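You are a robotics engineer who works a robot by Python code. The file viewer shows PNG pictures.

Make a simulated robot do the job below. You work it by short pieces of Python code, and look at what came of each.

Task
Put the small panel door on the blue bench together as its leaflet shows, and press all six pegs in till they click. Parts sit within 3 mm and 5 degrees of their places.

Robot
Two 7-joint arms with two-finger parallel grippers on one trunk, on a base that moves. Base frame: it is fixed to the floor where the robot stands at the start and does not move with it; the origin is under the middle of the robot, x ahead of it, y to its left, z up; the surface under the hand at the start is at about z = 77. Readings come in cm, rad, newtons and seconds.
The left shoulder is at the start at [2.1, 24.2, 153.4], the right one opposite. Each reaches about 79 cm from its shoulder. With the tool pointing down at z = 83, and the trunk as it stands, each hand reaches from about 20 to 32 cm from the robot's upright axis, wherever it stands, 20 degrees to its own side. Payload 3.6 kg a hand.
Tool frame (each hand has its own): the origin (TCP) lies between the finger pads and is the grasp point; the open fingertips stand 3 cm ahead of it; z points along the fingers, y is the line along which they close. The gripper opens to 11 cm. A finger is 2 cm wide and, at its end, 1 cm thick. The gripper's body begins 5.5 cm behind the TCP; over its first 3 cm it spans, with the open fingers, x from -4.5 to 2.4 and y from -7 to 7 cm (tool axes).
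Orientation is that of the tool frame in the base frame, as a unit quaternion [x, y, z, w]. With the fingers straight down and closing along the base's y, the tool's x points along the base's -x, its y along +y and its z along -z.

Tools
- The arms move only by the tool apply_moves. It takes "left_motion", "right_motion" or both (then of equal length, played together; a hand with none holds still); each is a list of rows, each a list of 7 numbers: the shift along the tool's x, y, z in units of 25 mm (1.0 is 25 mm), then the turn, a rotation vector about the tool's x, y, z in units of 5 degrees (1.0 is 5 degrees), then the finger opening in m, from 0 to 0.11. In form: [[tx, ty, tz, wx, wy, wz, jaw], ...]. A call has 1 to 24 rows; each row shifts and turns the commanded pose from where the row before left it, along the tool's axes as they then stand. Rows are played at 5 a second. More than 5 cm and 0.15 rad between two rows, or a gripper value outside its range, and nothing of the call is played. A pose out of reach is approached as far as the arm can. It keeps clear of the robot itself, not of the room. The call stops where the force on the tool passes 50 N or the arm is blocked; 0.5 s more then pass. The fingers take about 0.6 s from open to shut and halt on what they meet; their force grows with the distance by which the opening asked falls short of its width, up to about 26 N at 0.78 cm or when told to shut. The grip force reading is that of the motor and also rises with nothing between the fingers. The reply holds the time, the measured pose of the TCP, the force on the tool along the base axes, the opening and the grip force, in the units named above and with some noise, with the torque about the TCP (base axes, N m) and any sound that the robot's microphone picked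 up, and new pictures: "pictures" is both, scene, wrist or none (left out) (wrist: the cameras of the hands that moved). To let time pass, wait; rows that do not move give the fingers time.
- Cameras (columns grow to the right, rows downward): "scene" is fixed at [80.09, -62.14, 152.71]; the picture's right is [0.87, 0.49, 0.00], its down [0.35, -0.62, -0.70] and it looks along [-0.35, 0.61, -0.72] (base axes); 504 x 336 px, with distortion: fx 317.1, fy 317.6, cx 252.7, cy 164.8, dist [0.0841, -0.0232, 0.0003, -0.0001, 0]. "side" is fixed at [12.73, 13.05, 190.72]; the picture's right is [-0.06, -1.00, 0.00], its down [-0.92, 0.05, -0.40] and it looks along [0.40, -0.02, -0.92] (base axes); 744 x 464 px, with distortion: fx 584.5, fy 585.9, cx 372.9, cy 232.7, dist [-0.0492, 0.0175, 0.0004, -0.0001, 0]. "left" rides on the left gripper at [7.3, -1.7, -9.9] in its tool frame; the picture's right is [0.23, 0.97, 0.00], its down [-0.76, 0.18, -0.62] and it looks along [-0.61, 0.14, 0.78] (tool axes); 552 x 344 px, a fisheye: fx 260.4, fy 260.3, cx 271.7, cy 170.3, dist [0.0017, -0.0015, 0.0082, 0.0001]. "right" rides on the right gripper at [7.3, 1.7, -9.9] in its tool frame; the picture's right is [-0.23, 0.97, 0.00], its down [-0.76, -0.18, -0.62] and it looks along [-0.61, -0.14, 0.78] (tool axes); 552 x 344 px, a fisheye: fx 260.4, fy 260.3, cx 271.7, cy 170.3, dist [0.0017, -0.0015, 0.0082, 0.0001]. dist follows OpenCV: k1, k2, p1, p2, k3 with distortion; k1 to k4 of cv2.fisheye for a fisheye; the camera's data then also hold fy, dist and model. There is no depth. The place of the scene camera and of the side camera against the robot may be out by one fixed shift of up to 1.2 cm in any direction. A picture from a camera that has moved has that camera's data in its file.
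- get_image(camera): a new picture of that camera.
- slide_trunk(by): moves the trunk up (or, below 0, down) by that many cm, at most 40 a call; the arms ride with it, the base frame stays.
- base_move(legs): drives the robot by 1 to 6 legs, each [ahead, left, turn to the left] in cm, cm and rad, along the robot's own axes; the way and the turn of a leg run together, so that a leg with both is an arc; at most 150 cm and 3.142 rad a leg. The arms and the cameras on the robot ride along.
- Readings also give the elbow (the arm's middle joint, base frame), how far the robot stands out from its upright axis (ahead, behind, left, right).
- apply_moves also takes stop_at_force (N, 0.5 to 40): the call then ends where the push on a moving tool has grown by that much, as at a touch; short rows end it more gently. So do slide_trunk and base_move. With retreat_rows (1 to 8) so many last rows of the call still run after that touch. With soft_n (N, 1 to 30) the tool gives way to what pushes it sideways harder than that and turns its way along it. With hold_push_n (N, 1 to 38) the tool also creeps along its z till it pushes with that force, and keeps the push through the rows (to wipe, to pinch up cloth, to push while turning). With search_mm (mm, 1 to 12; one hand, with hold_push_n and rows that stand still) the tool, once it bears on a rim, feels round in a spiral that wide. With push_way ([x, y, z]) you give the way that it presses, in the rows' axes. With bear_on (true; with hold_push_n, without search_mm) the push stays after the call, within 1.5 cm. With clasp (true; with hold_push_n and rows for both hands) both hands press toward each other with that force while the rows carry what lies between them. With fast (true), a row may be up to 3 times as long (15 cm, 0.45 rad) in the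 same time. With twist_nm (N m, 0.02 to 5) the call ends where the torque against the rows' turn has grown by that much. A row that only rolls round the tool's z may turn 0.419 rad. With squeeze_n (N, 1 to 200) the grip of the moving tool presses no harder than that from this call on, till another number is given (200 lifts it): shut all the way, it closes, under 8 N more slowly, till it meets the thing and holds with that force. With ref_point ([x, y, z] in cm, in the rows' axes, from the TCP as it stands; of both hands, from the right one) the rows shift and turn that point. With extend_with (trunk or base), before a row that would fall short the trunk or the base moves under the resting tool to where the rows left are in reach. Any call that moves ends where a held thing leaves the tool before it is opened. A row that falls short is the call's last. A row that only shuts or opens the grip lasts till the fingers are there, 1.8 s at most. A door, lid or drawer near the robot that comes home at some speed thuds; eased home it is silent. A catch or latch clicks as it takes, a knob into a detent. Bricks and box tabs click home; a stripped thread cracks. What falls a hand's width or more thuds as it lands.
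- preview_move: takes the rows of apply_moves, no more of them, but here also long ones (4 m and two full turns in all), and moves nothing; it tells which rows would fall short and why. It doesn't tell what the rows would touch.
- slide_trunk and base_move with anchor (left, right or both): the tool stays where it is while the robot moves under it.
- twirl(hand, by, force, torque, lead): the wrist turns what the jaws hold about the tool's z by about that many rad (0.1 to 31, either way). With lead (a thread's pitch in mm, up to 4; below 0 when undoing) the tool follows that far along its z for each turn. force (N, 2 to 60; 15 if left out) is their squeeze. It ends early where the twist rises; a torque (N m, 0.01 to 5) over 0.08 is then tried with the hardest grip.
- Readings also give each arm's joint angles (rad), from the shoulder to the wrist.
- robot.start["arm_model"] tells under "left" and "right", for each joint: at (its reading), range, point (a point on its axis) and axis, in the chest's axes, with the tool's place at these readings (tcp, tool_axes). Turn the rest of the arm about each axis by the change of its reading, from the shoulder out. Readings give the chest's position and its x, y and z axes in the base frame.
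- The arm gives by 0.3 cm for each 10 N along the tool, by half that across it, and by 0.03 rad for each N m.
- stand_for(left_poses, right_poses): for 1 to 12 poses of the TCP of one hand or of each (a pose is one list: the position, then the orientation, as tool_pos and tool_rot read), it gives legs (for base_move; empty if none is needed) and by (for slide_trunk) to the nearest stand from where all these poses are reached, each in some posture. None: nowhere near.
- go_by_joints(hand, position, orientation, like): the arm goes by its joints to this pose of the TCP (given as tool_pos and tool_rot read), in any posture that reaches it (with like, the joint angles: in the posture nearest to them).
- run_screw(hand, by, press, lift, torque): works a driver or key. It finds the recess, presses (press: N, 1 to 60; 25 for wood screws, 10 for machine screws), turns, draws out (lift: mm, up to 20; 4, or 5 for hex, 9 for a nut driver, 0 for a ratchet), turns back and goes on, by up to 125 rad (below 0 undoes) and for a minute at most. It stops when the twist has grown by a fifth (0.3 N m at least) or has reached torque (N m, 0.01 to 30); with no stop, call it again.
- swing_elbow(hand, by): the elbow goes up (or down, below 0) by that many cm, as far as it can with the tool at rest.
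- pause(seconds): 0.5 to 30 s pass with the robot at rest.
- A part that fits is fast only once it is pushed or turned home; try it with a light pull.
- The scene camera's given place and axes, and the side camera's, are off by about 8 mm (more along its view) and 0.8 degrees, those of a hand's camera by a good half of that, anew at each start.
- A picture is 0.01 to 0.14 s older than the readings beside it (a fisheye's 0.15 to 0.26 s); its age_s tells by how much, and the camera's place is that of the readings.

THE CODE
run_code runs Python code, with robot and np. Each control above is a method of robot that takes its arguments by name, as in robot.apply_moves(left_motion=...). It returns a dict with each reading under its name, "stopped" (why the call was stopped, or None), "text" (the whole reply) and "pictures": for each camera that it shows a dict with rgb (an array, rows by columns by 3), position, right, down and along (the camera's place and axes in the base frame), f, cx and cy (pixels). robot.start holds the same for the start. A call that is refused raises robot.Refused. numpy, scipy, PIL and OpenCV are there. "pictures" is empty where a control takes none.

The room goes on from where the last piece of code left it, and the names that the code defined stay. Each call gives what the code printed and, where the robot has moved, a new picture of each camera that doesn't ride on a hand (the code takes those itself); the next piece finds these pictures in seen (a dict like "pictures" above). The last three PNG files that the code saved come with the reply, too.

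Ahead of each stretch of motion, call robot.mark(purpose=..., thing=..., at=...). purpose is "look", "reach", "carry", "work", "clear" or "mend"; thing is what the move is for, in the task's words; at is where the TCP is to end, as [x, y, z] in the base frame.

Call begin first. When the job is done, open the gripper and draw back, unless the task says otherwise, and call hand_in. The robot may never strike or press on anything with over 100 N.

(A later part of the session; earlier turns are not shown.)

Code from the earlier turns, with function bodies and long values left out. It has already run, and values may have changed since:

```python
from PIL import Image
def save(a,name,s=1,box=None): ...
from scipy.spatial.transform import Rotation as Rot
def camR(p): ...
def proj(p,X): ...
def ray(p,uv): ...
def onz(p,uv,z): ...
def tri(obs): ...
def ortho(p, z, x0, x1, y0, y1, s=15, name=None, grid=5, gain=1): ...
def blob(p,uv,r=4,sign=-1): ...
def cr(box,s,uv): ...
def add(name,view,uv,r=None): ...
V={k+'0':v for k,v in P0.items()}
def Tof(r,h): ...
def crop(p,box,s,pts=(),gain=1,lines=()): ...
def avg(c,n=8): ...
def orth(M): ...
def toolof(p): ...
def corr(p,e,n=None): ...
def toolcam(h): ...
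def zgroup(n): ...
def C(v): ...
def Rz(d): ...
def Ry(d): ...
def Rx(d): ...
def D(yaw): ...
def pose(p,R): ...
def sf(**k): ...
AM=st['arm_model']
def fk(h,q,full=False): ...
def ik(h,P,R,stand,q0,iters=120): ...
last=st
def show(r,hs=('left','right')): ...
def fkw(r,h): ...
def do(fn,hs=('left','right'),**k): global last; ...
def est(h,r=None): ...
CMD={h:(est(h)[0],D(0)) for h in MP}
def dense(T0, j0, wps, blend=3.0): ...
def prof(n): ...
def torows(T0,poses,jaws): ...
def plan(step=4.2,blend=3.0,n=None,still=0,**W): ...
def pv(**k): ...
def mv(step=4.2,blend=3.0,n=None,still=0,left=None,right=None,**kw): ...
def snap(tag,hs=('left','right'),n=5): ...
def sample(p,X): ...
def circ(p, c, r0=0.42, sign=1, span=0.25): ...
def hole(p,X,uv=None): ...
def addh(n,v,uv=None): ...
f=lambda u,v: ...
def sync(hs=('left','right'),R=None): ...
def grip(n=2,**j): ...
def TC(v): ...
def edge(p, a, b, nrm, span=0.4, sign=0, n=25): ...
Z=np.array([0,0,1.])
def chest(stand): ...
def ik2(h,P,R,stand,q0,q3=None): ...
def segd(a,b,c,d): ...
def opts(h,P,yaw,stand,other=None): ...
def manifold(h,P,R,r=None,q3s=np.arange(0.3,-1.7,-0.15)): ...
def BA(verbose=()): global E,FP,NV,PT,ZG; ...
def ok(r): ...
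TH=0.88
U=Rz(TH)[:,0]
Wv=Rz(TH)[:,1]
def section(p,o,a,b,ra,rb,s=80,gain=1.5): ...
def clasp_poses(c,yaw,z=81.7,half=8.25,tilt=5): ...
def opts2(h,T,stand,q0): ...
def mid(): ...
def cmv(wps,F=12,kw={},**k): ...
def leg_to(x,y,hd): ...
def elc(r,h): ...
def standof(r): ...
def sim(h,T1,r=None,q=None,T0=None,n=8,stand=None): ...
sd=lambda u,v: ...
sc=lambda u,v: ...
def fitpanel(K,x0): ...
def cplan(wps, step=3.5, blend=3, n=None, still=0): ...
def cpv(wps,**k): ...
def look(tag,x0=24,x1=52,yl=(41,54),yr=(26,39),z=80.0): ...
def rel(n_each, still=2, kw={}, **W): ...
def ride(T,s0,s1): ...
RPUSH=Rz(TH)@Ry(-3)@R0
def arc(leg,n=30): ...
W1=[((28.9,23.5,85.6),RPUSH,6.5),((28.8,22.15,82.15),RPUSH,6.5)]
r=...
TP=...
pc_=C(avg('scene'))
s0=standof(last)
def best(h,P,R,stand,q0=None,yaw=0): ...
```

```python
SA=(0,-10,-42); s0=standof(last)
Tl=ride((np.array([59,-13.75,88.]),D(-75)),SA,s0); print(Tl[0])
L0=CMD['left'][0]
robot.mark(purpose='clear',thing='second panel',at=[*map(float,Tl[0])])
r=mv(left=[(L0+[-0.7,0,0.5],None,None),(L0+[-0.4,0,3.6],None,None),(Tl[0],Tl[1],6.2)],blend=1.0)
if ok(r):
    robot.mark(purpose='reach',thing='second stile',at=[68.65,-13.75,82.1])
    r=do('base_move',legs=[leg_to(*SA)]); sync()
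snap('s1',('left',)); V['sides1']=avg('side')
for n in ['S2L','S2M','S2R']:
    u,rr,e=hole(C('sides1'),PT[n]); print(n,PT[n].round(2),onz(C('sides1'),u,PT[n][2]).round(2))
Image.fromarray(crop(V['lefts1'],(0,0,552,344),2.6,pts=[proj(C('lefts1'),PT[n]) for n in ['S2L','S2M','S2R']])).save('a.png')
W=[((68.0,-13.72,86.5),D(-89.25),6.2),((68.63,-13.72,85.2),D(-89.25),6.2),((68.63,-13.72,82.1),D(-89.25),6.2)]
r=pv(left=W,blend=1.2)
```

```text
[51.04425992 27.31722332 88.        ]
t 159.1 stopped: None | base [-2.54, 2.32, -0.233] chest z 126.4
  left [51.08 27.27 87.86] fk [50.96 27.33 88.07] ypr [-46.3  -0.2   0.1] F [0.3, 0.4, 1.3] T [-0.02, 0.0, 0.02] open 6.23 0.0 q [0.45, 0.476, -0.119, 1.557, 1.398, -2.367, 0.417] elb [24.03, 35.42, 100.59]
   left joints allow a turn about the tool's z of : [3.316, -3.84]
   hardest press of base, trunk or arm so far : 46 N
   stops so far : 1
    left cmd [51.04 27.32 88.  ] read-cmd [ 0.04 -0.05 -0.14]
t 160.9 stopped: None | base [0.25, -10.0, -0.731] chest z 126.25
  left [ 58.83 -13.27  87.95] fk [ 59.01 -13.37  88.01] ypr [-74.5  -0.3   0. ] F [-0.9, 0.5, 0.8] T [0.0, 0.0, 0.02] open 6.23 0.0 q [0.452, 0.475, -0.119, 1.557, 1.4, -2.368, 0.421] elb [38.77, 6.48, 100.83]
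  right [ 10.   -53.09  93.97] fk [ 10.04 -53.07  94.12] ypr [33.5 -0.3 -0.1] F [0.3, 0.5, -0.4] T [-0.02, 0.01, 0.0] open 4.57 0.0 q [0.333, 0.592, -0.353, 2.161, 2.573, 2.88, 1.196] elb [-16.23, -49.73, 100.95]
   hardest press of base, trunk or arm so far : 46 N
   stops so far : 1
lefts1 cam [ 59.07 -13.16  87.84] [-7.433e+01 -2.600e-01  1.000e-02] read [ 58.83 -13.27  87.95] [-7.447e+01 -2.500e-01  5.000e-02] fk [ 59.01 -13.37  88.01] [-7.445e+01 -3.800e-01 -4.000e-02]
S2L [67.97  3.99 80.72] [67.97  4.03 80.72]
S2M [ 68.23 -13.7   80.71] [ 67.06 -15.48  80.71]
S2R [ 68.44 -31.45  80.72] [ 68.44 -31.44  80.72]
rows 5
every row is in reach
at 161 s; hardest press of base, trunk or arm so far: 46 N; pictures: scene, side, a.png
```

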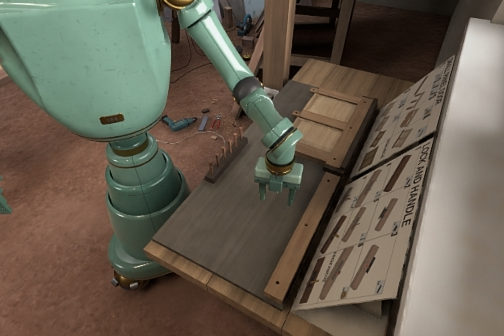

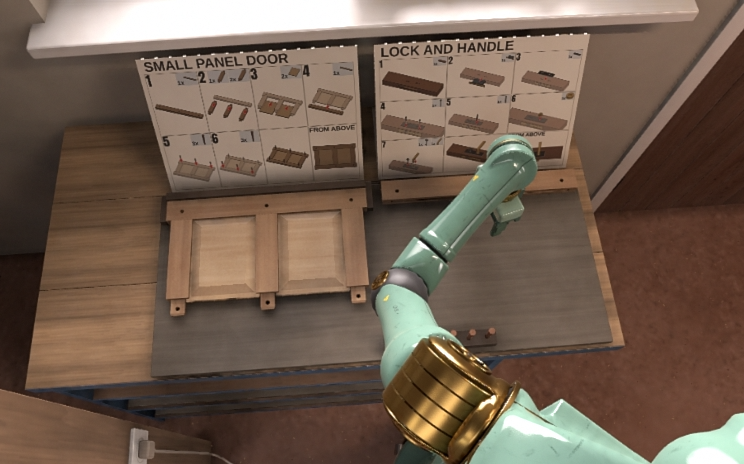

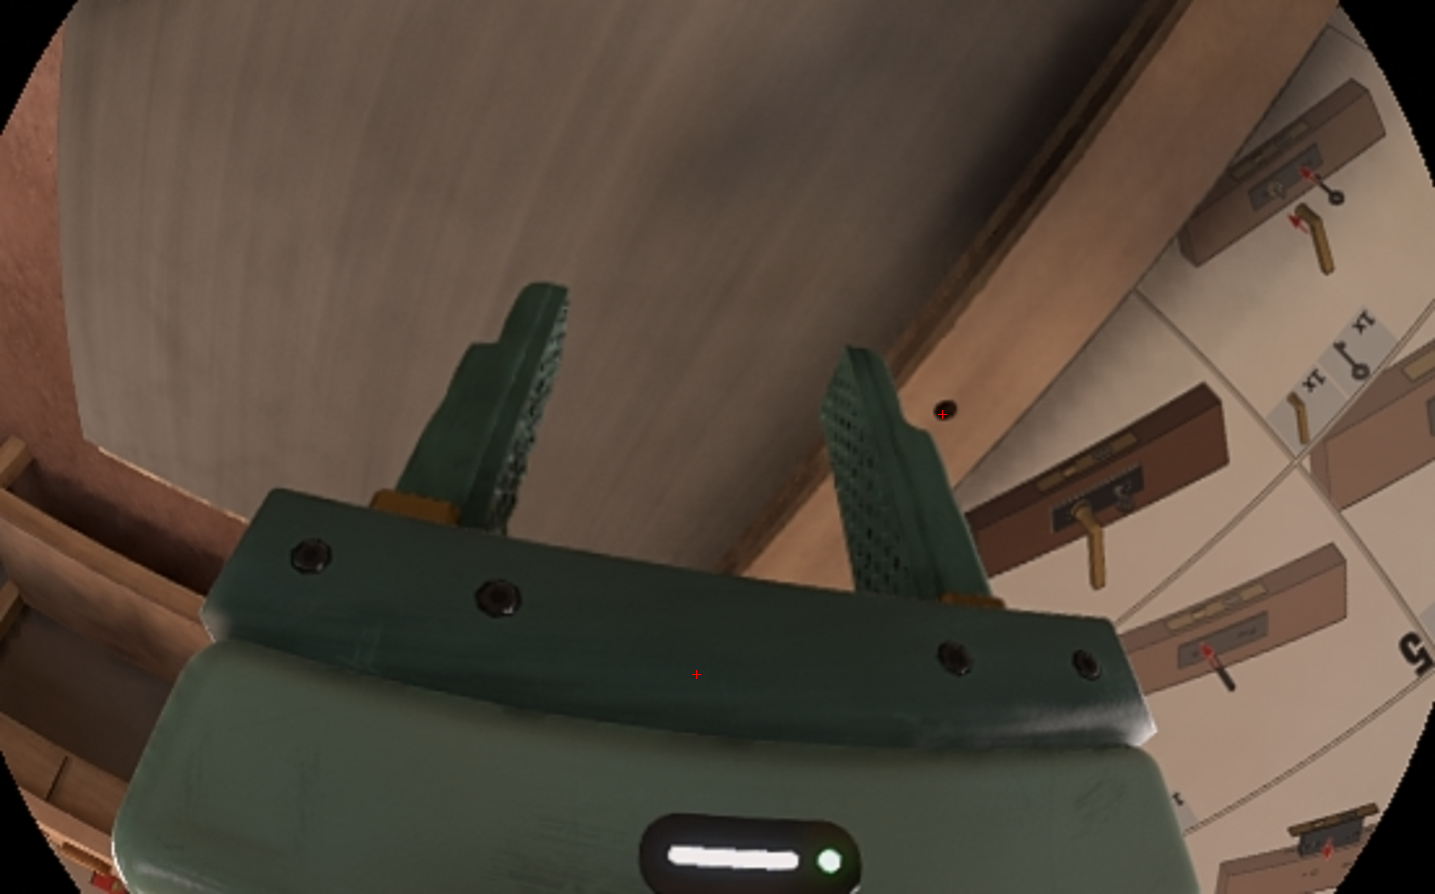

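```python
u,rr,e=hole(C('lefts1'),PT['S2M']); print(onz(C('lefts1'),u,80.72).round(2),rr,e)
Image.fromarray(section(C('lefts1'),[66.33,-13.7,0],Rz(0.75)@[0,1,0],[0,0,1],(-2,14),(77.5,81.5),s=80,gain=2.5)).save('b.png')
robot.mark(purpose='reach',thing='second stile',at=[68.63,-13.68,82.1])
W=[((68.0,-13.68,86.5),D(-89.25),6.2),((68.63,-13.68,85.2),D(-89.25),6.2),((68.63,-13.68,82.1),D(-89.25),6.2)]
r=mv(left=W,blend=1.2,step=2.4)
snap('s2',('left',))
Image.fromarray(crop(V['lefts2'],(0,0,552,344),2.6,pts=[proj(C('lefts2'),PT[n]) for n in ['S2L','S2M','S2R']])).save('a.png')
u,rr,e=hole(C('lefts2'),PT['S2M']); print(onz(C('lefts2'),u,80.72).round(2),rr,e)
```

```text
[ 68.23 -13.52  80.72] 0.40510668091094043 0.010125976706577245
Traceback (most recent call last):
  File "code81", line 2, in <module>
    Image.fromarray(section(C('lefts1'),[66.33,-13.7,0],Rz(0.75)@[0,1,0],[0,0,1],(-2,14),(77.5,81.5),s=80,gain=2.5)).save('b.png')
                    ~~~~~~~^^^^^^^^^^^^^^^^^^^^^^^^^^^^^^^^^^^^^^^^^^^^^^^^^^^^^^^^^^^^^^^^^^^^^^^^^^^^^^^^^^^^^^^^
  File "code35", line 11, in section
    r=int((rb[1]-z)*s); im[r,::4]=(0,255,255); cv2.putText(im,'%g'%z,(2,r-2),0,0.45,(255,255,0),1)
                        ~~^^^^^^^
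IndexError: index 320 is out of bounds for axis 0 with size 320
at 161 s; hardest press of base, trunk or arm so far: 46 N; pictures: none, as the robot has not moved
```

```python
Image.fromarray(section(C('lefts1'),[66.33,-13.7,0],Rz(0.75)@[0,1,0],[0,0,1],(-2,14),(77.6,81.4),s=80,gain=2.5)).save('b.png')
robot.mark(purpose='reach',thing='second stile',at=[68.63,-13.65,82.1])
W=[((68.0,-13.65,86.5),D(-89.25),6.2),((68.63,-13.65,85.2),D(-89.25),6.2),((68.63,-13.65,82.1),D(-89.25),6.2)]
r=mv(left=W,blend=1.2,step=2.4)
snap('s2',('left',))
Image.fromarray(crop(V['lefts2'],(0,0,552,344),2.6,pts=[proj(C('lefts2'),PT[n]) for n in ['S2L','S2M','S2R']])).save('a.png')
u,rr,e=hole(C('lefts2'),PT['S2M']); print(onz(C('lefts2'),u,80.72).round(2),rr,e)
```

```text
t 163.7 stopped: None | base [0.25, -9.98, -0.731] chest z 126.29
  left [ 68.71 -13.69  82.08] fk [ 68.58 -13.81  82.29] ypr [-89.4   0.2   0.2] F [-0.2, -0.7, -0.6] T [0.02, -0.01, 0.01] open 6.23 0.1 q [0.789, 0.457, -0.264, 0.81, 1.073, -1.785, -0.412] elb [43.99, 0.97, 105.96]
   left joints allow a turn about the tool's z of : [2.618, -4.014]
   hardest press of base, trunk or arm so far : 46 N
   stops so far : 1
    left cmd [ 68.63 -13.65  82.1 ] read-cmd [ 0.08 -0.04 -0.02]
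lefts2 cam [ 68.58 -13.6   82.11] [-8.923e+01 -5.000e-02  1.300e-01] read [ 68.71 -13.69  82.08] [-89.35   0.16   0.16] fk [ 68.58 -13.81  82.29] [-89.34  -0.11   0.25]
[ 68.32 -13.86  80.72] 0.40653639284587895 0.009975733761136679
at 164 s; hardest press of base, trunk or arm so far: 46 N; pictures: scene, side, b.png, a.png
```

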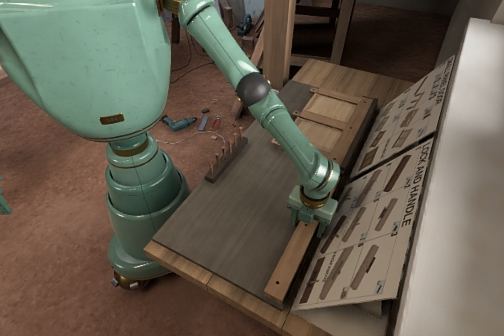

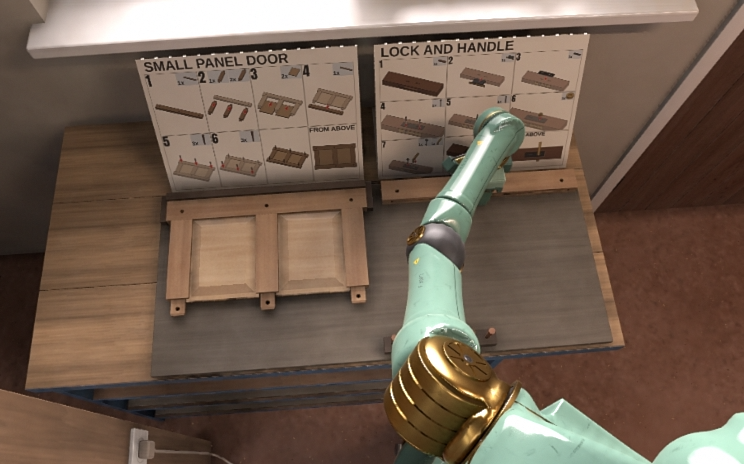

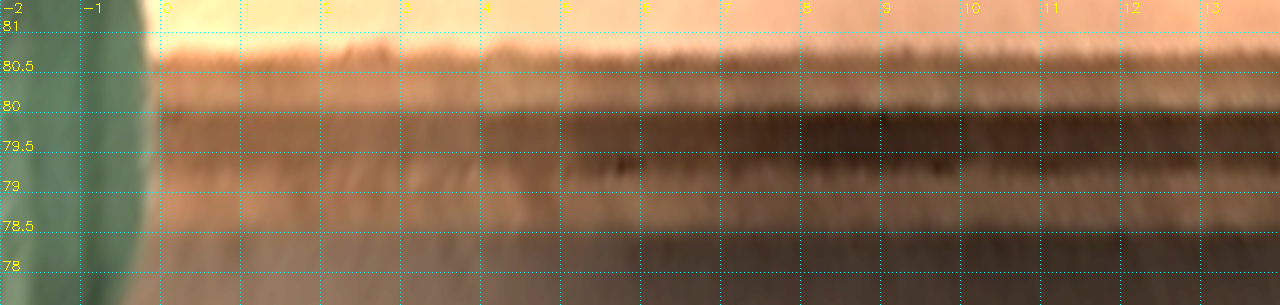

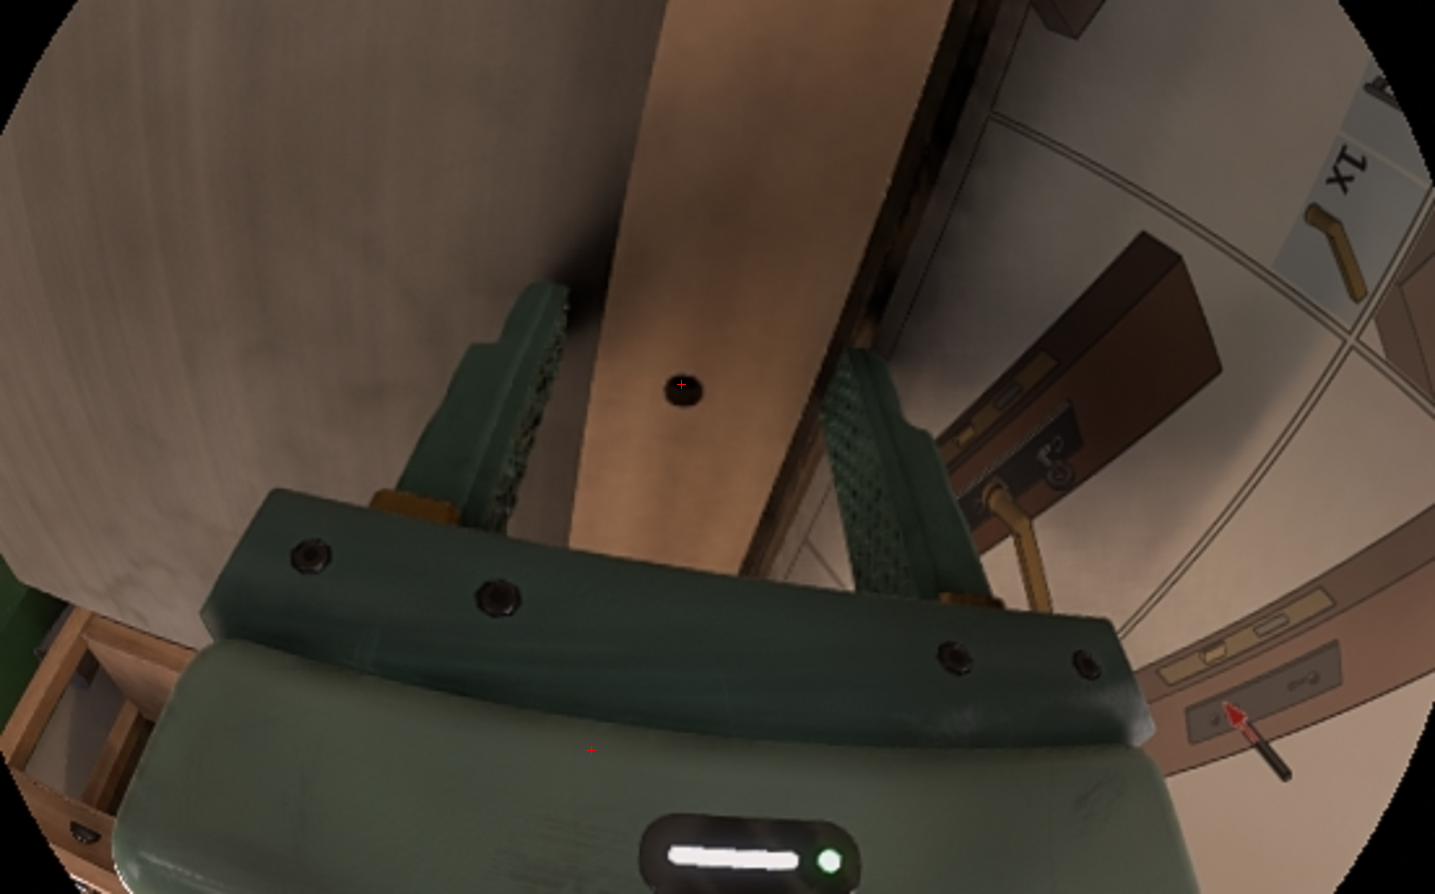

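```python
r=grip(3,left=3.4)
snap('s3',('left',)); 
t,R=V['lefts3']['tool']; u,rr,e=hole(C('lefts3'),PT['S2M']); Xh=onz(C('lefts3'),u,80.72); HT=R.T@(Xh-t); print('hole in tool',HT.round(2),Xh.round(2))
hM=np.array([45.47,31.28,0]); PL=hM-5.7*U; PL[2]=82.1; print(PL)
WC=[((68.2,-13.6,85.5),D(-89.25),None),((62,-6,90),D(-72),None),((53,15,91),D(5),None),((42.5,28.5,89.5),D(78),None),(PL+[0,0,3.6],D(90+TH),None),(PL+[0,0,1.5],D(90+TH),None)]
pl=plan(blend=2.0,left=WC)['left'][1]
def stile_clear(pl):
    out=[]
    for (p0,Ra),(p1,Rb) in zip([CMD['left']]+pl[:-1],pl):
        for s in (0.5,1):
            p=p0+s*(p1-p0); Rm=Ra@Rot.from_rotvec(s*Rot.from_matrix(Ra.T@Rb).as_rotvec()).as_matrix()
            pts=np.array([p+Rm@[a,b,3.6] for a in np.linspace(-21,21,43) for b in(-2.3,2.3)])
            leaf=np.min(72.5+(pts[:,2]-77)*0.6-pts[:,0])
            dxy=np.min(np.hypot(pts[:,0]-35.65,np.clip(np.abs(pts[:,1]+1.8)-9,0,None)))-0.65
            out.append((*p,leaf,dxy,pts[:,2].min()-86,pts[:,1].max()))
    return np.array(out)
np.set_printoptions(suppress=True,linewidth=200)
print(stile_clear(pl)[1::3].round(1)); print(len(pl))
rows=plan(blend=2.0,left=WC)['left'][0]
r=pv(left=WC,blend=2.0,n=24)
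```

```text
t 164.6 stopped: None | base [0.25, -9.98, -0.731] chest z 126.29
  left [ 68.74 -13.7   82.03] fk [ 68.61 -13.73  82.2 ] ypr [-89.4   0.2   0.2] F [0.6, 1.0, -0.1] T [-0.06, 0.04, -0.06] open 4.5 26.2 q [0.791, 0.457, -0.265, 0.803, 1.072, -1.782, -0.415] elb [43.94, 0.72, 106.35]
   left_mean force : [0.3, 0.22, -0.35]
   right_mean force : [-0.25, 0.01, -0.17]
   left joints allow a turn about the tool's z of : [2.618, -4.014]
   hardest press of base, trunk or arm so far : 46 N
   stops so far : 1
lefts3 cam [ 68.61 -13.62  82.06] [-8.921e+01 -4.000e-02  1.400e-01] read [ 68.74 -13.7   82.03] [-89.35   0.16   0.16] fk [ 68.61 -13.73  82.2 ] [-8.927e+01 -2.000e-02  1.500e-01]
hole in tool [ 0.02 -0.33  1.4 ] [ 68.35 -13.7   80.72]
[39.77067229 31.19245773 82.1       ]
[[ 68.4 -13.6  83.7   3.3  29.5  -5.9   7.4]
 [ 66.2 -11.2  86.9   5.5  25.5  -2.7   9.9]
 [ 62.7  -6.9  89.5   7.1  19.2  -0.1  13.9]
 [ 61.   -3.6  90.1   5.7  14.8   0.5  16.2]
 [ 59.7  -0.7  90.3   4.   11.3   0.7  17.4]
 [ 58.4   2.3  90.4   2.7   8.5   0.8  18. ]
 [ 57.2   5.3  90.5   2.1   6.4   0.9  18. ]
 [ 55.9   8.3  90.7   2.1   4.9   1.1  17.5]
 [ 54.6  11.2  90.8   2.9   3.9   1.2  16.7]
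 [ 53.3  14.2  90.9   4.3   3.4   1.3  17.2]
 [ 51.8  16.5  90.8   5.8   2.4   1.2  23.5]
 [ 50.3  18.5  90.6   8.1   1.4   1.   29.1]
 [ 48.7  20.5  90.4  11.1   0.6   0.8  34.4]
 [ 47.1  22.6  90.2  14.8  -0.5   0.6  39.2]
 [ 45.6  24.6  89.9  19.1  -0.3   0.3  43.4]
 [ 44.   26.6  89.7  23.9   1.3   0.1  46.9]
 [ 42.3  28.6  89.2  28.9   0.7  -0.4  49.7]
 [ 40.3  30.6  86.2  32.5   2.4  -3.4  51.7]
 [ 39.8  31.2  83.6  31.9   3.   -6.   52.2]]
28
rows 24
every row is in reach
at 165 s; hardest press of base, trunk or arm so far: 46 N; pictures: scene, side
```

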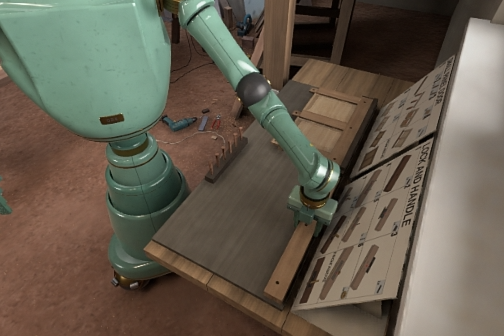

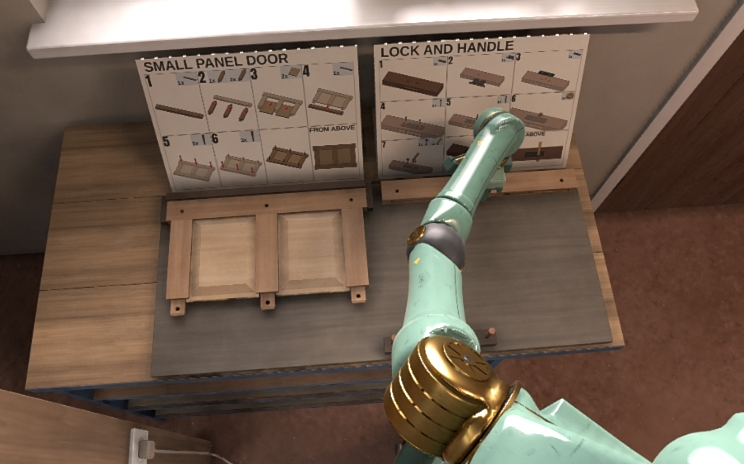

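```python
def ptseg(P,a,b):
    d=b-a; s=np.clip((P-a)@d/(d@d),0,1); return np.linalg.norm(P-a-s[:,None]*d,axis=1).min()
def stile_clear(pl):
    out=[]; q=np.array(last['left_joint angles']); s0=standof(last)
    for p,Rm in pl:
        pts=np.array([p+Rm@[a,b,3.6] for a in np.linspace(-21,21,43) for b in(-2.3,2.3)])
        leaf=np.min(72.5+(pts[:,2]-77)*0.6-pts[:,0])
        dxy=np.min(np.hypot(pts[:,0]-35.65,np.clip(np.abs(pts[:,1]+1.8)-9,0,None)))-0.65
        q,e,(sh,el,wr),ec=ik2('left',p,Rm,s0,q)
        ax=(wr-sh)/np.linalg.norm(wr-sh); c=sh+ax*((el-sh)@ax); dn=-Z+ax*ax[2]; low=c+dn/np.linalg.norm(dn)*np.linalg.norm(el-c)
        out.append((*p,leaf,dxy,pts[:,2].min(),ptseg(pts+2.2*Z,el,wr),ptseg(pts+2.2*Z,low,wr),*el,*q))
    return np.array(out)
WC=[((68.2,-13.6,85.3),D(-89.25),None),((63,-5,87.3),D(-82),None),((54,12,87.5),D(-48),None),((50,24,87.5),D(0),None),((47,30.5,87.5),D(45),None),((42.5,32.3,87),D(80),None),(PL+[0,0,3.4],D(90+TH),None),(PL+[0,0,1.9],D(90+TH),None)]
pl=plan(blend=2.0,left=WC)['left'][1]
print(len(pl)); print(stile_clear(pl).round(1))
r=pv(left=WC,blend=2.0,n=24)
```

```text
29
[[ 68.4 -13.6  83.7   3.4  29.5  80.1  20.5  20.5  44.    1.6 106.1   0.8   0.5  -0.2   0.9   1.1  -1.9  -0.4]
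 [ 67.4 -12.2  85.6   5.1  28.1  82.   20.4  20.2  43.3   3.8 105.    0.7   0.5  -0.2   1.1   1.2  -2.   -0.2]
 [ 65.3  -8.8  86.4   6.6  25.3  82.8  20.1  19.7  41.6   7.7 103.5   0.5   0.6  -0.1   1.3   1.3  -2.1  -0.1]
 [ 63.3  -5.4  87.2   8.   22.7  83.6  19.8  19.2  40.   11.5 102.9   0.4   0.6  -0.    1.5   1.4  -2.2   0. ]
 [ 61.3  -1.8  87.3   7.8  19.7  83.7  19.6  18.7  38.1  15.  102.7   0.2   0.7   0.1   1.6   1.5  -2.2   0.2]
 [ 59.4   1.8  87.4   7.3  17.2  83.8  19.4  18.3  36.   18.4 102.8   0.1   0.7   0.2   1.7   1.5  -2.2   0.3]
 [ 57.5   5.4  87.4   7.   15.3  83.8  19.3  18.   33.6  21.3 103.3  -0.1   0.7   0.3   1.8   1.5  -2.2   0.4]
 [ 55.6   9.   87.5   6.8  14.2  83.9  19.3  17.7  30.8  23.7 103.7  -0.2   0.7   0.4   1.9   1.5  -2.2   0.4]
 [ 53.9  12.2  87.5   6.6  13.8  83.9  19.2  17.6  28.2  25.3 104.   -0.4   0.7   0.5   1.9   1.5  -2.1   0.5]
 [ 53.3  14.1  87.5   5.7  13.6  83.9  18.9  17.3  26.9  25.9 104.1  -0.4   0.7   0.6   1.9   1.5  -2.1   0.5]
 [ 52.7  16.   87.5   5.   13.5  83.9  18.8  17.1  25.8  26.3 104.2  -0.4   0.6   0.7   1.9   1.5  -2.1   0.6]
 [ 52.1  17.8  87.5   4.5  13.6  83.9  18.8  16.8  24.6  26.7 104.3  -0.5   0.6   0.7   1.9   1.5  -2.1   0.7]
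 [ 51.5  19.6  87.5   4.5  13.7  83.9  18.9  16.5  23.6  27.  104.4  -0.5   0.6   0.8   1.9   1.5  -2.1   0.8]
 [ 50.9  21.4  87.5   4.7  13.8  83.9  19.   16.   22.6  27.2 104.5  -0.5   0.6   0.8   1.9   1.5  -2.1   0.8]
 [ 50.2  23.3  87.5   5.3  13.8  83.9  19.   15.5  21.7  27.4 104.7  -0.6   0.5   0.9   1.9   1.5  -2.1   0.9]
 [ 49.7  24.6  87.5   5.8  13.4  83.9  19.1  14.6  21.   27.5 104.7  -0.6   0.5   0.9   1.9   1.5  -2.1   1. ]
 [ 49.2  25.7  87.5   6.4  12.4  83.9  19.4  13.5  20.4  27.6 104.8  -0.6   0.5   0.9   1.8   1.5  -2.1   1.1]
 [ 48.7  26.7  87.5   7.3  11.3  83.9  19.8  12.5  19.9  27.7 104.9  -0.6   0.5   1.    1.8   1.5  -2.1   1.2]
 [ 48.2  27.8  87.5   8.5   9.9  83.9  20.   11.9  19.3  27.7 104.9  -0.6   0.5   1.    1.8   1.5  -2.1   1.2]
 [ 47.8  28.9  87.5  10.1   8.4  83.9  20.1  11.7  18.9  27.8 105.   -0.6   0.5   1.    1.8   1.5  -2.1   1.3]
 [ 47.3  29.9  87.5  12.    7.1  83.9  20.1  11.9  18.4  27.8 105.1  -0.6   0.5   1.1   1.8   1.5  -2.1   1.4]
 [ 46.6  30.7  87.5  14.3   5.8  83.9  20.2  11.9  17.8  27.8 105.1  -0.6   0.4   1.1   1.8   1.5  -2.1   1.5]
 [ 45.6  31.   87.3  17.1   4.6  83.7  20.2  11.9  16.9  27.6 105.1  -0.7   0.4   1.1   1.8   1.5  -2.1   1.6]
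 [ 44.7  31.4  87.2  20.2   4.1  83.6  20.3  12.4  16.1  27.4 105.   -0.7   0.4   1.1   1.8   1.5  -2.1   1.7]
 [ 43.8  31.8  87.1  23.4   4.5  83.5  20.3  13.2  15.2  27.2 105.   -0.7   0.4   1.1   1.8   1.5  -2.1   1.8]
 [ 42.8  32.2  87.   26.7   4.3  83.4  20.3  14.4  14.3  27.  105.   -0.7   0.3   1.1   1.8   1.5  -2.1   1.9]
 [ 41.3  31.8  86.3  30.4   3.5  82.7  20.3  15.8  12.9  26.2 104.6  -0.7   0.3   1.1   1.9   1.5  -2.1   2. ]
 [ 40.   31.3  85.3  33.    3.   81.7  20.4  16.8  11.7  25.2 104.   -0.7   0.2   1.1   1.9   1.5  -2.    2.1]
 [ 39.8  31.2  84.   32.1   3.   80.4  20.4  17.6  11.6  24.5 103.4  -0.7   0.2   1.1   1.9   1.4  -2.    2.1]]
rows 24
every row is in reach
at 165 s; hardest press of base, trunk or arm so far: 46 N; pictures: scene, side
```

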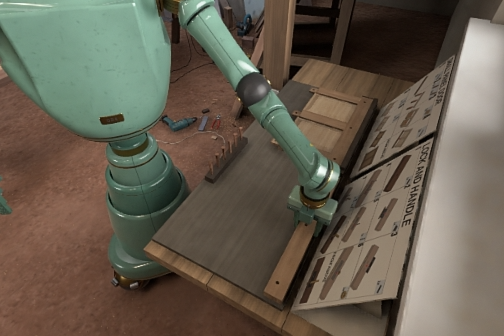

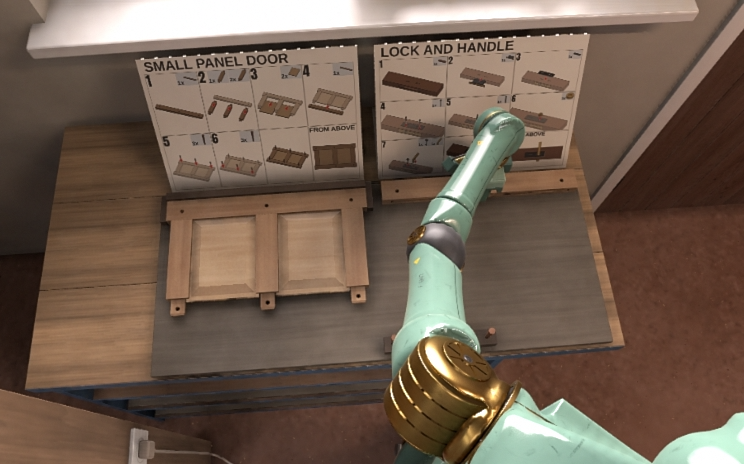

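```python
WC=[((68.0,-13.6,86.0),D(-89.25),None),((63,-5,87.4),D(-82),None),((54,12,87.5),D(-48),None),((50,24,87.5),D(0),None),((47,30.5,87.5),D(45),None),((41.8,32.0,86.5),D(83),None)]
rows,pl,_=plan(blend=2.0,n=24,left=WC)['left']; rows=np.array(rows)
m1,m2=np.linalg.norm(rows[:,:3],axis=1).max()*2.5,np.radians(5*np.linalg.norm(rows[:,3:6],axis=1).max()); print(m1,m2)
if m1>4.95 or m2>0.149:
    WC[-1]=((43.0,31.8,86.8),D(75),None)
    rows,pl,_=plan(blend=2.0,n=24,left=WC)['left']; rows=np.array(rows)
    m1,m2=np.linalg.norm(rows[:,:3],axis=1).max()*2.5,np.radians(5*np.linalg.norm(rows[:,3:6],axis=1).max()); print(m1,m2)
c=stile_clear(pl); print(c[:,3:8].min(0).round(1)); print(c[:3,:6].round(1))
if m1<4.95 and m2<0.149:
    robot.mark(purpose='carry',thing='second stile',at=[*map(float,PL)])
    r=mv(left=WC,blend=2.0,n=24)
    snap('s4',('left',)); V['sides4']=avg('side')
    Image.fromarray(crop(V['lefts4'],(0,0,552,344),2.6,pts=[proj(C('lefts4'),PT[n]) for n in ['hL','hM','hR']])).save('a.png')
```

```text
4.751958685550065 0.14859786694992858
[ 3.6  3.8 80.4 18.7 11.7]
[[ 68.3 -13.6  84.    3.6  29.5  80.4]
 [ 67.1 -12.1  86.2   5.7  27.9  82.6]
 [ 64.8  -8.1  86.9   7.2  24.6  83.3]]
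t 169.9 stopped: None | base [0.25, -9.98, -0.731] chest z 126.28
  left [41.8  32.05 86.6 ] fk [41.8  31.88 86.71] ypr [82.6 -0.2 -0.1] F [-0.5, -0.2, -2.7] T [-0.02, 0.0, 0.0] open 4.5 26.3 q [-0.668, 0.291, 1.154, 1.874, 1.511, -2.091, 2.025] elb [13.32, 25.86, 104.13]
   left joints allow a turn about the tool's z of : [5.061, -0.873]
   hardest press of base, trunk or arm so far : 46 N
   stops so far : 1
    left cmd [41.8 32.  86.5] read-cmd [0.   0.05 0.1 ]
lefts4 cam [41.71 32.06 86.58] [82.68 -0.16 -0.09] read [41.8  32.05 86.6 ] [82.62 -0.25 -0.07] fk [41.8  31.88 86.71] [82.72 -0.1  -0.11]
at 170 s; hardest press of base, trunk or arm so far: 46 N; pictures: scene, side, a.png
```

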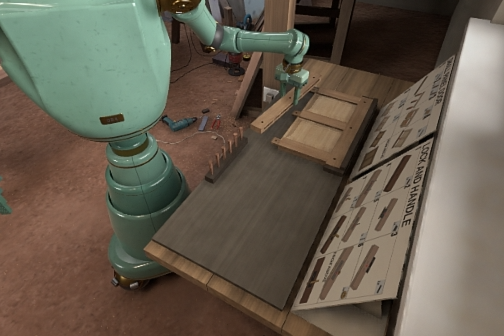

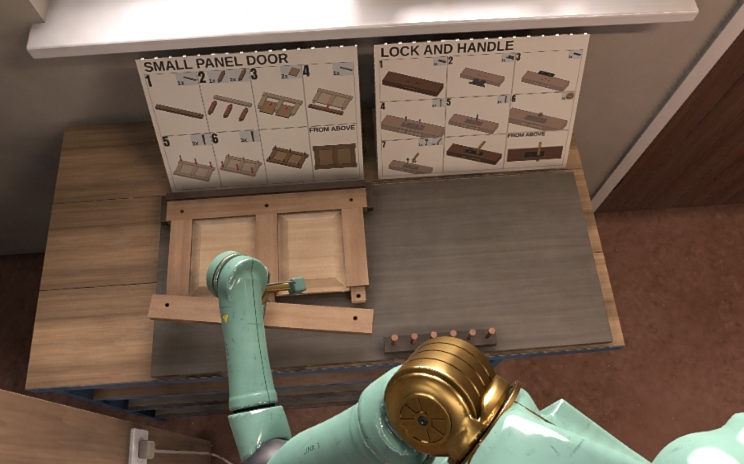

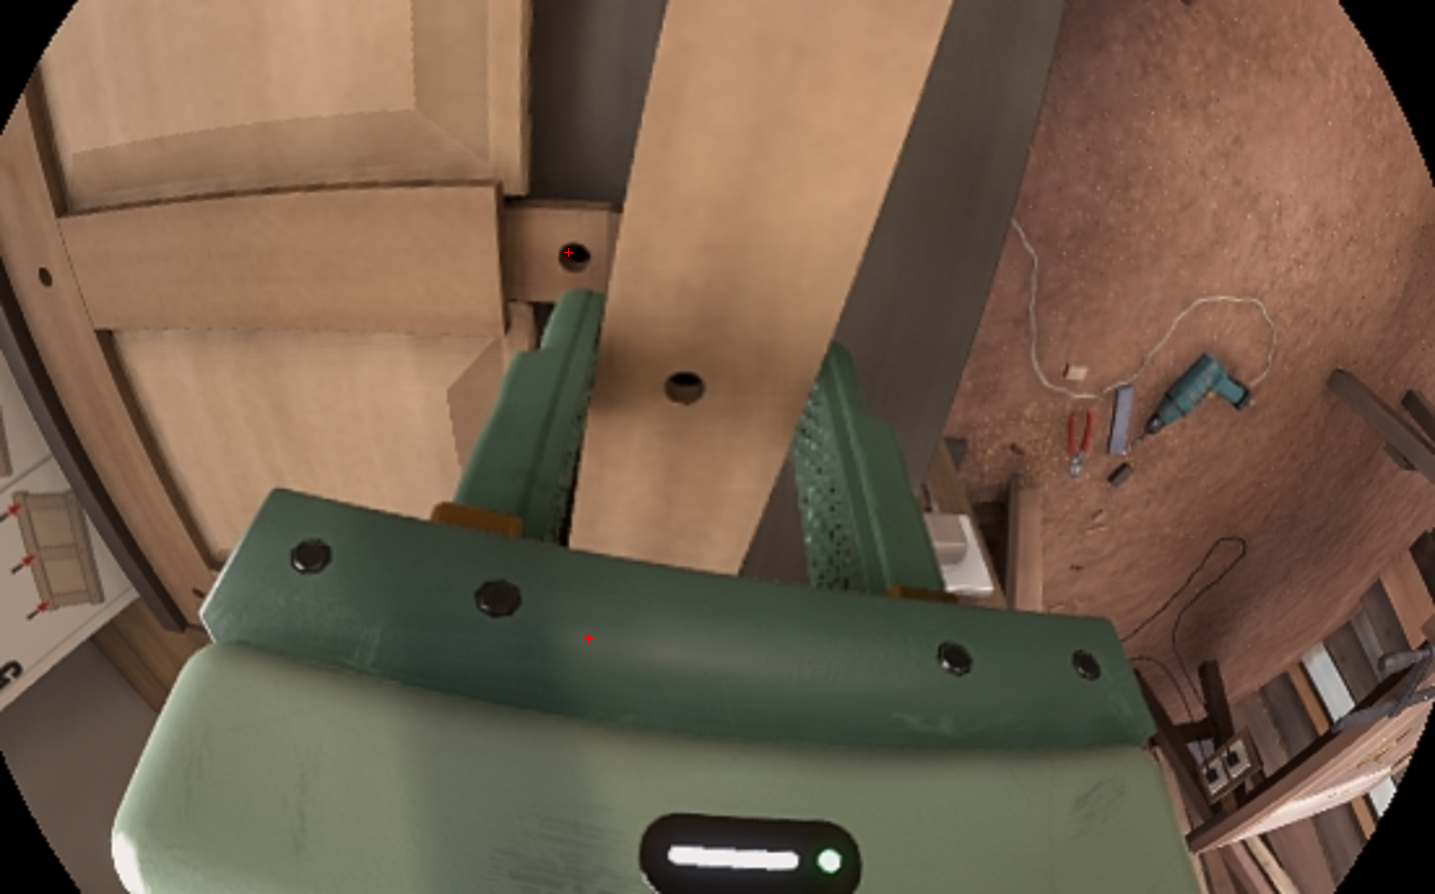

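```python
def relcheck(v):
    t,R=V[v]['tool']
    u,rr,e=hole(C(v),PT['hM']); Xm=onz(C(v),u,80.01)
    u2,r2,e2=hole(C(v),t+R@HT); Xs=onz(C(v),u2,(t+R@HT)[2])
    print('tenon hole',Xm.round(2),round(rr,2),round(e,3),'stile hole',Xs.round(2),round(r2,2),round(e2,3),'in tool',(R.T@(Xs-t)).round(2),' along U %.2f  side %.2f'%((Xm-Xs)@U,(Xm-Xs)@Wv))
    return Xm,Xs
Xm,Xs=relcheck('lefts4')
PL=(hM+Xm)/2-5.7*U; PL[2]=82.1; print(PL)
r=mv(left=[(PL+[0.1,0,2.9],D(90+TH+0.2),None),(PL+[0,0,0.7],D(90+TH+0.2),None)],blend=1.0,step=2.2)
snap('s5',('left',)); V['sides5']=avg('side')
Xm,Xs=relcheck('lefts5')
t,R=V['lefts5']['tool']
for a,n in ((17.73,'hR'),(-17.73,'hL')):
    X=t+R@(HT+[a,0,0]); u,_,_=hole(C('sides5'),X); Xa=onz(C('sides5'),u,X[2]); u,_,_=hole(C('sides5'),PT[n]); Xb=onz(C('sides5'),u,80.01); print(n,X.round(2),Xa.round(2),Xb.round(2),'U %.2f side %.2f'%((Xb-Xa)@U,(Xb-Xa)@Wv))
Image.fromarray(crop(V['lefts5'],(0,0,552,344),2.6)).save('a.png')
Image.fromarray(crop(V['sides5'],(140,180,420,380),5)).save('b.png')
```

```text
tenon hole [45.39 31.45 80.01] 0.42 0.034 stile hole [42.13 31.92 85.26] 0.41 0.011 in tool [ 0.01 -0.33  1.4 ]  along U 3.25  side -0.52
[39.73018464 31.27579868 82.1       ]
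t 171.4 stopped: None | base [0.25, -9.98, -0.731] chest z 126.28
  left [39.78 31.2  82.99] fk [39.66 31.24 83.01] ypr [90.8 -0.1  0.1] F [-0.8, -0.5, -2.4] T [0.0, 0.01, 0.0] open 4.5 25.9 q [-0.63, 0.195, 1.121, 1.85, 1.37, -1.99, 2.047] elb [11.73, 23.7, 102.59]
   left joints allow a turn about the tool's z of : [5.061, -3.665]
   hardest press of base, trunk or arm so far : 46 N
   stops so far : 1
    left cmd [39.73 31.28 82.8 ] read-cmd [ 0.05 -0.08  0.19]
lefts5 cam [39.73 31.5  82.85] [90.78 -0.12  0.06] read [39.78 31.2  82.99] [90.81 -0.08  0.08] fk [39.66 31.24 83.01] [90.87 -0.18  0.05]
tenon hole [45.42 31.33 80.01] 0.44 0.009 stile hole [40.05 31.22 81.61] 0.41 0.008 in tool [ 0.01 -0.33  1.4 ]  along U 5.38  side 0.03
hR [40.3  13.48 81.57] [40.34 13.39 81.57] [45.72 13.37 80.01] U 5.37 side -0.10
hL [39.79 48.93 81.65] [39.79 48.89 81.65] [45.15 49.04 80.01] U 5.36 side 0.07
at 171 s; hardest press of base, trunk or arm so far: 46 N; pictures: scene, side, a.png, b.png
```

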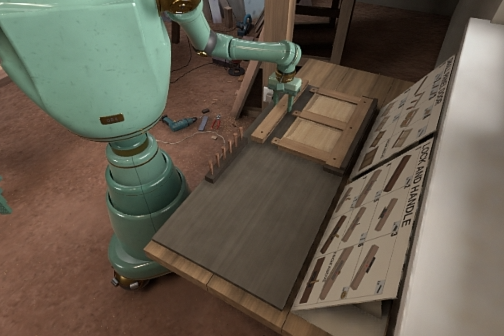

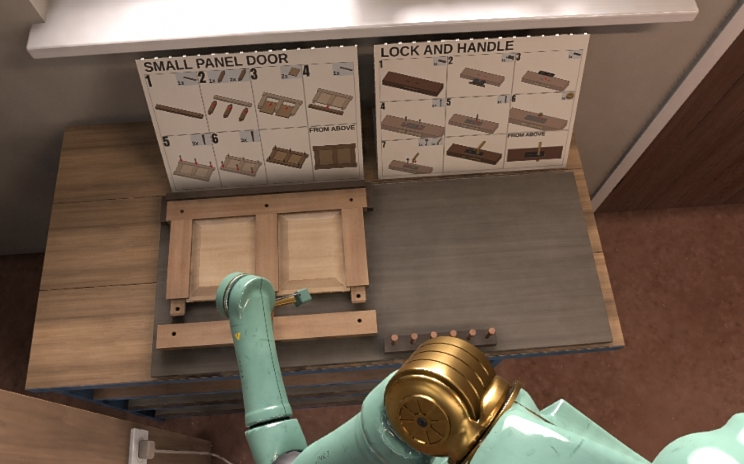

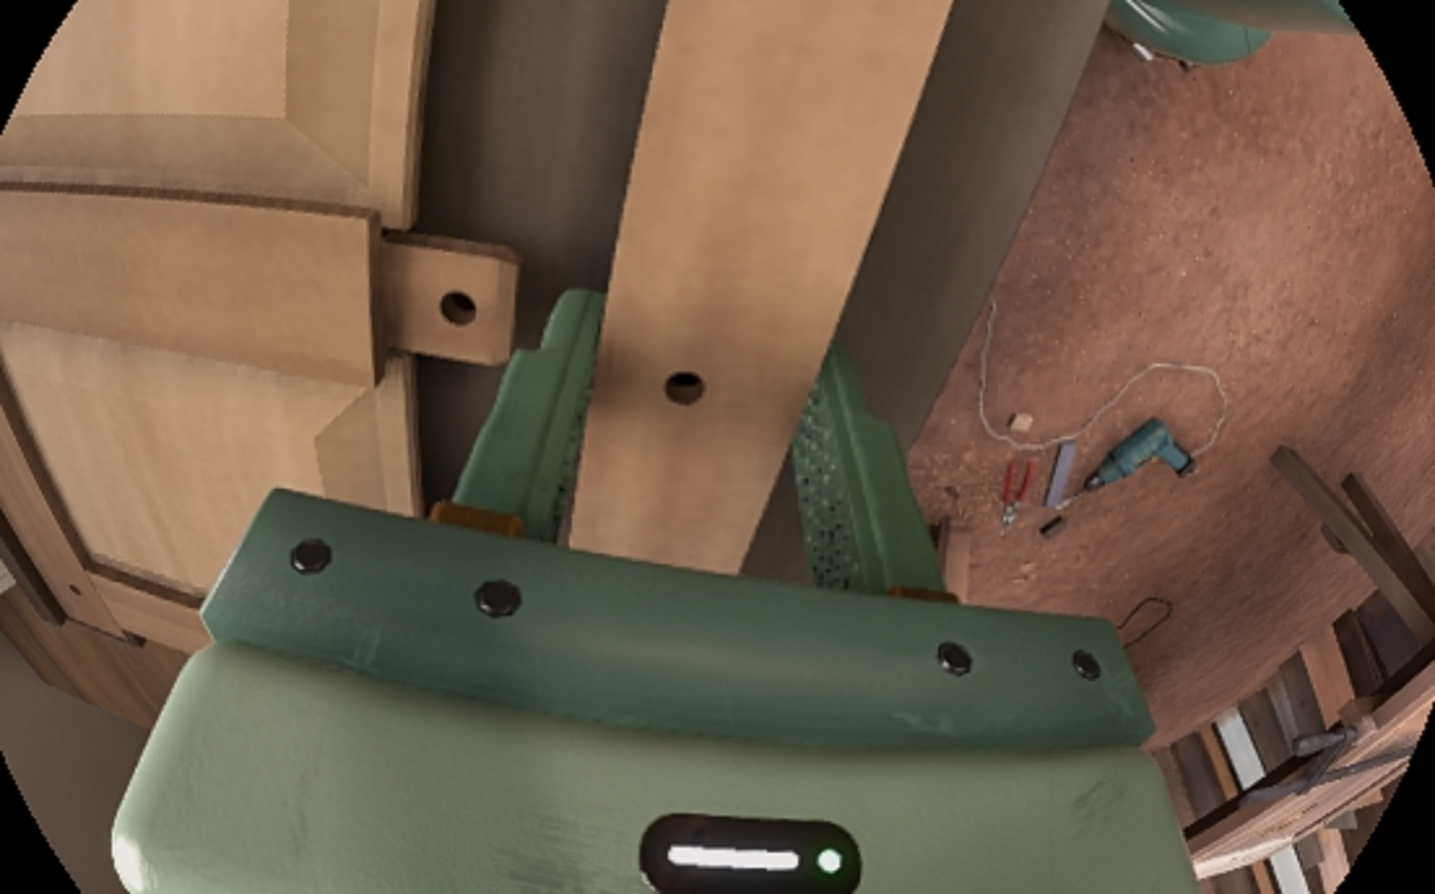

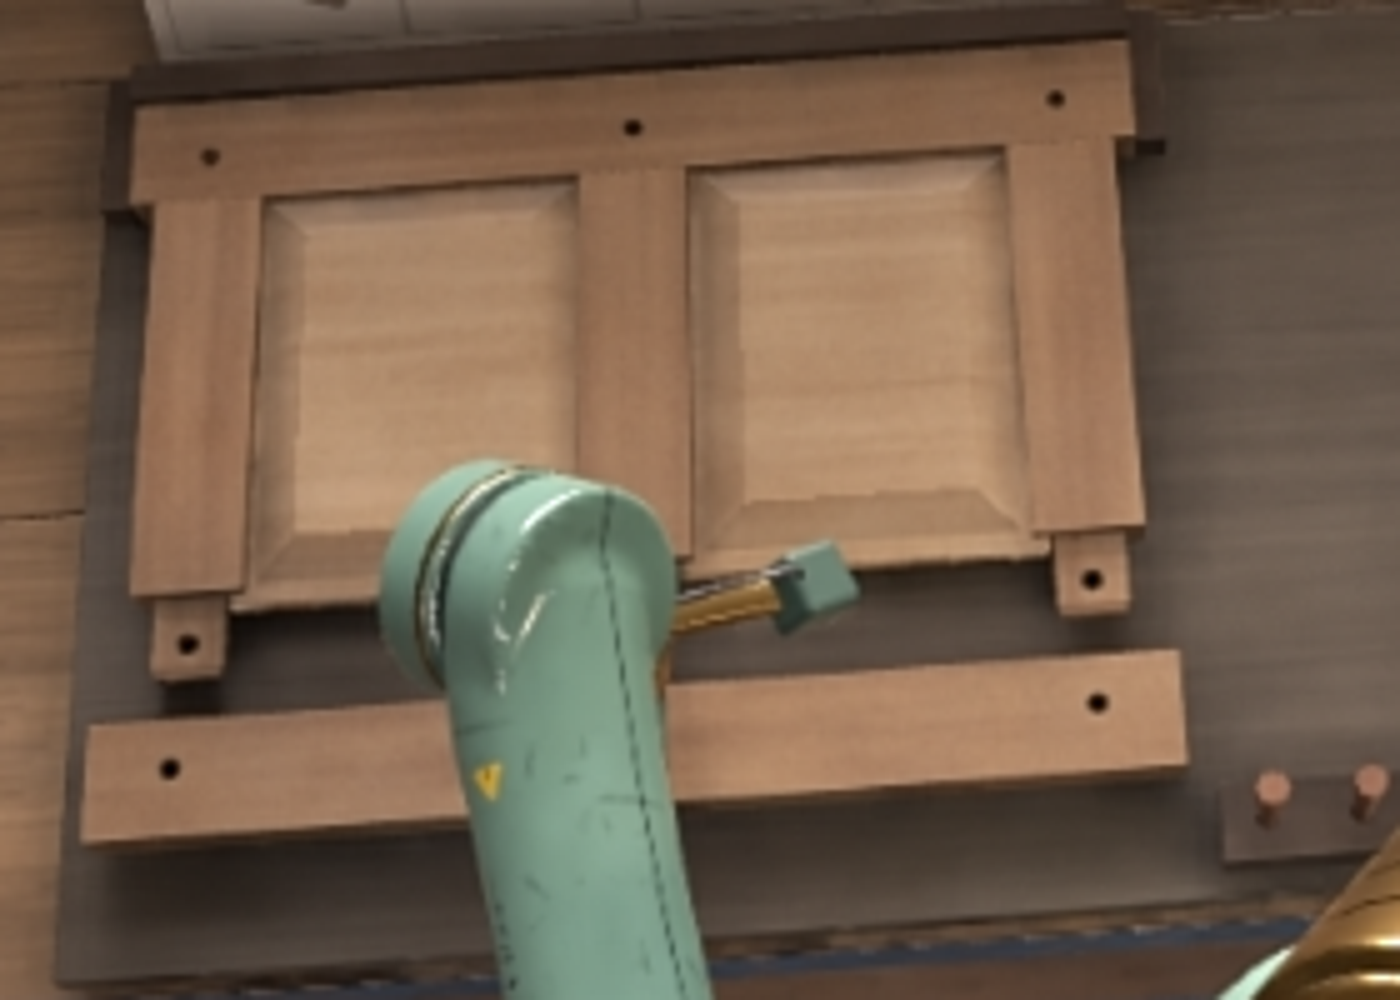

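```python
r=mv(left=[(PL+[0.1,0,-0.15],None,None)],n=2)
r=grip(1,left=5.6)
B0=PL-4.1*U; B0[2]=82.05
WP=[(PL+[0.1,0,2.9],None,5.6),(B0+[0,0,2.9],Rz(10)@RPUSH,10.0),(B0,RPUSH,10.0)]
r=pv(left=WP+[(B0+6.5*U,None,None)],blend=1.0)
snap('s6',('left',)); Xm,Xs=relcheck('lefts6')
```

```text
t 172.2 stopped: None | base [0.25, -9.98, -0.731] chest z 126.31
  left [39.96 31.35 82.06] fk [39.83 31.29 82.17] ypr [91.1 -0.1  0.1] F [-0.5, 0.7, -0.3] T [-0.18, 0.07, -0.02] open 4.5 26.5 q [-0.602, 0.19, 1.121, 1.82, 1.339, -1.979, 2.025] elb [12.15, 23.21, 101.92]
   left joints allow a turn about the tool's z of : [5.061, -3.665]
   hardest press of base, trunk or arm so far : 46 N
   stops so far : 1
    left cmd [39.83 31.28 81.95] read-cmd [0.13 0.07 0.11]
t 172.8 stopped: None | base [0.25, -9.98, -0.731] chest z 126.31
  left [40.01 31.3  82.03] fk [39.97 31.19 82.18] ypr [91.1 -0.2 -0. ] F [0.6, -0.1, -0.3] T [0.01, 0.01, -0.03] open 5.59 0.0 q [-0.6, 0.192, 1.119, 1.82, 1.339, -1.979, 2.026] elb [12.28, 23.31, 102.02]
   left_mean force : [-0.28, 0.57, 0.06]
   right_mean force : [-0.1, 0.06, 0.09]
   left joints allow a turn about the tool's z of : [5.061, -3.665]
   hardest press of base, trunk or arm so far : 46 N
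   stops so far : 1
rows 16
every row is in reach
lefts6 cam [39.84 31.3  82.1 ] [91.16 -0.08  0.19] read [40.01 31.3  82.03] [91.13 -0.16 -0.  ] fk [39.97 31.19 82.18] [91.21 -0.07  0.06]
tenon hole [45.52 31.42 80.01] 0.44 0.009 stile hole [40.3  31.27 80.71] 0.41 0.009 in tool [-0.02 -0.32  1.4 ]  along U 5.21  side 0.07
at 173 s; hardest press of base, trunk or arm so far: 46 N; pictures: scene, side
```

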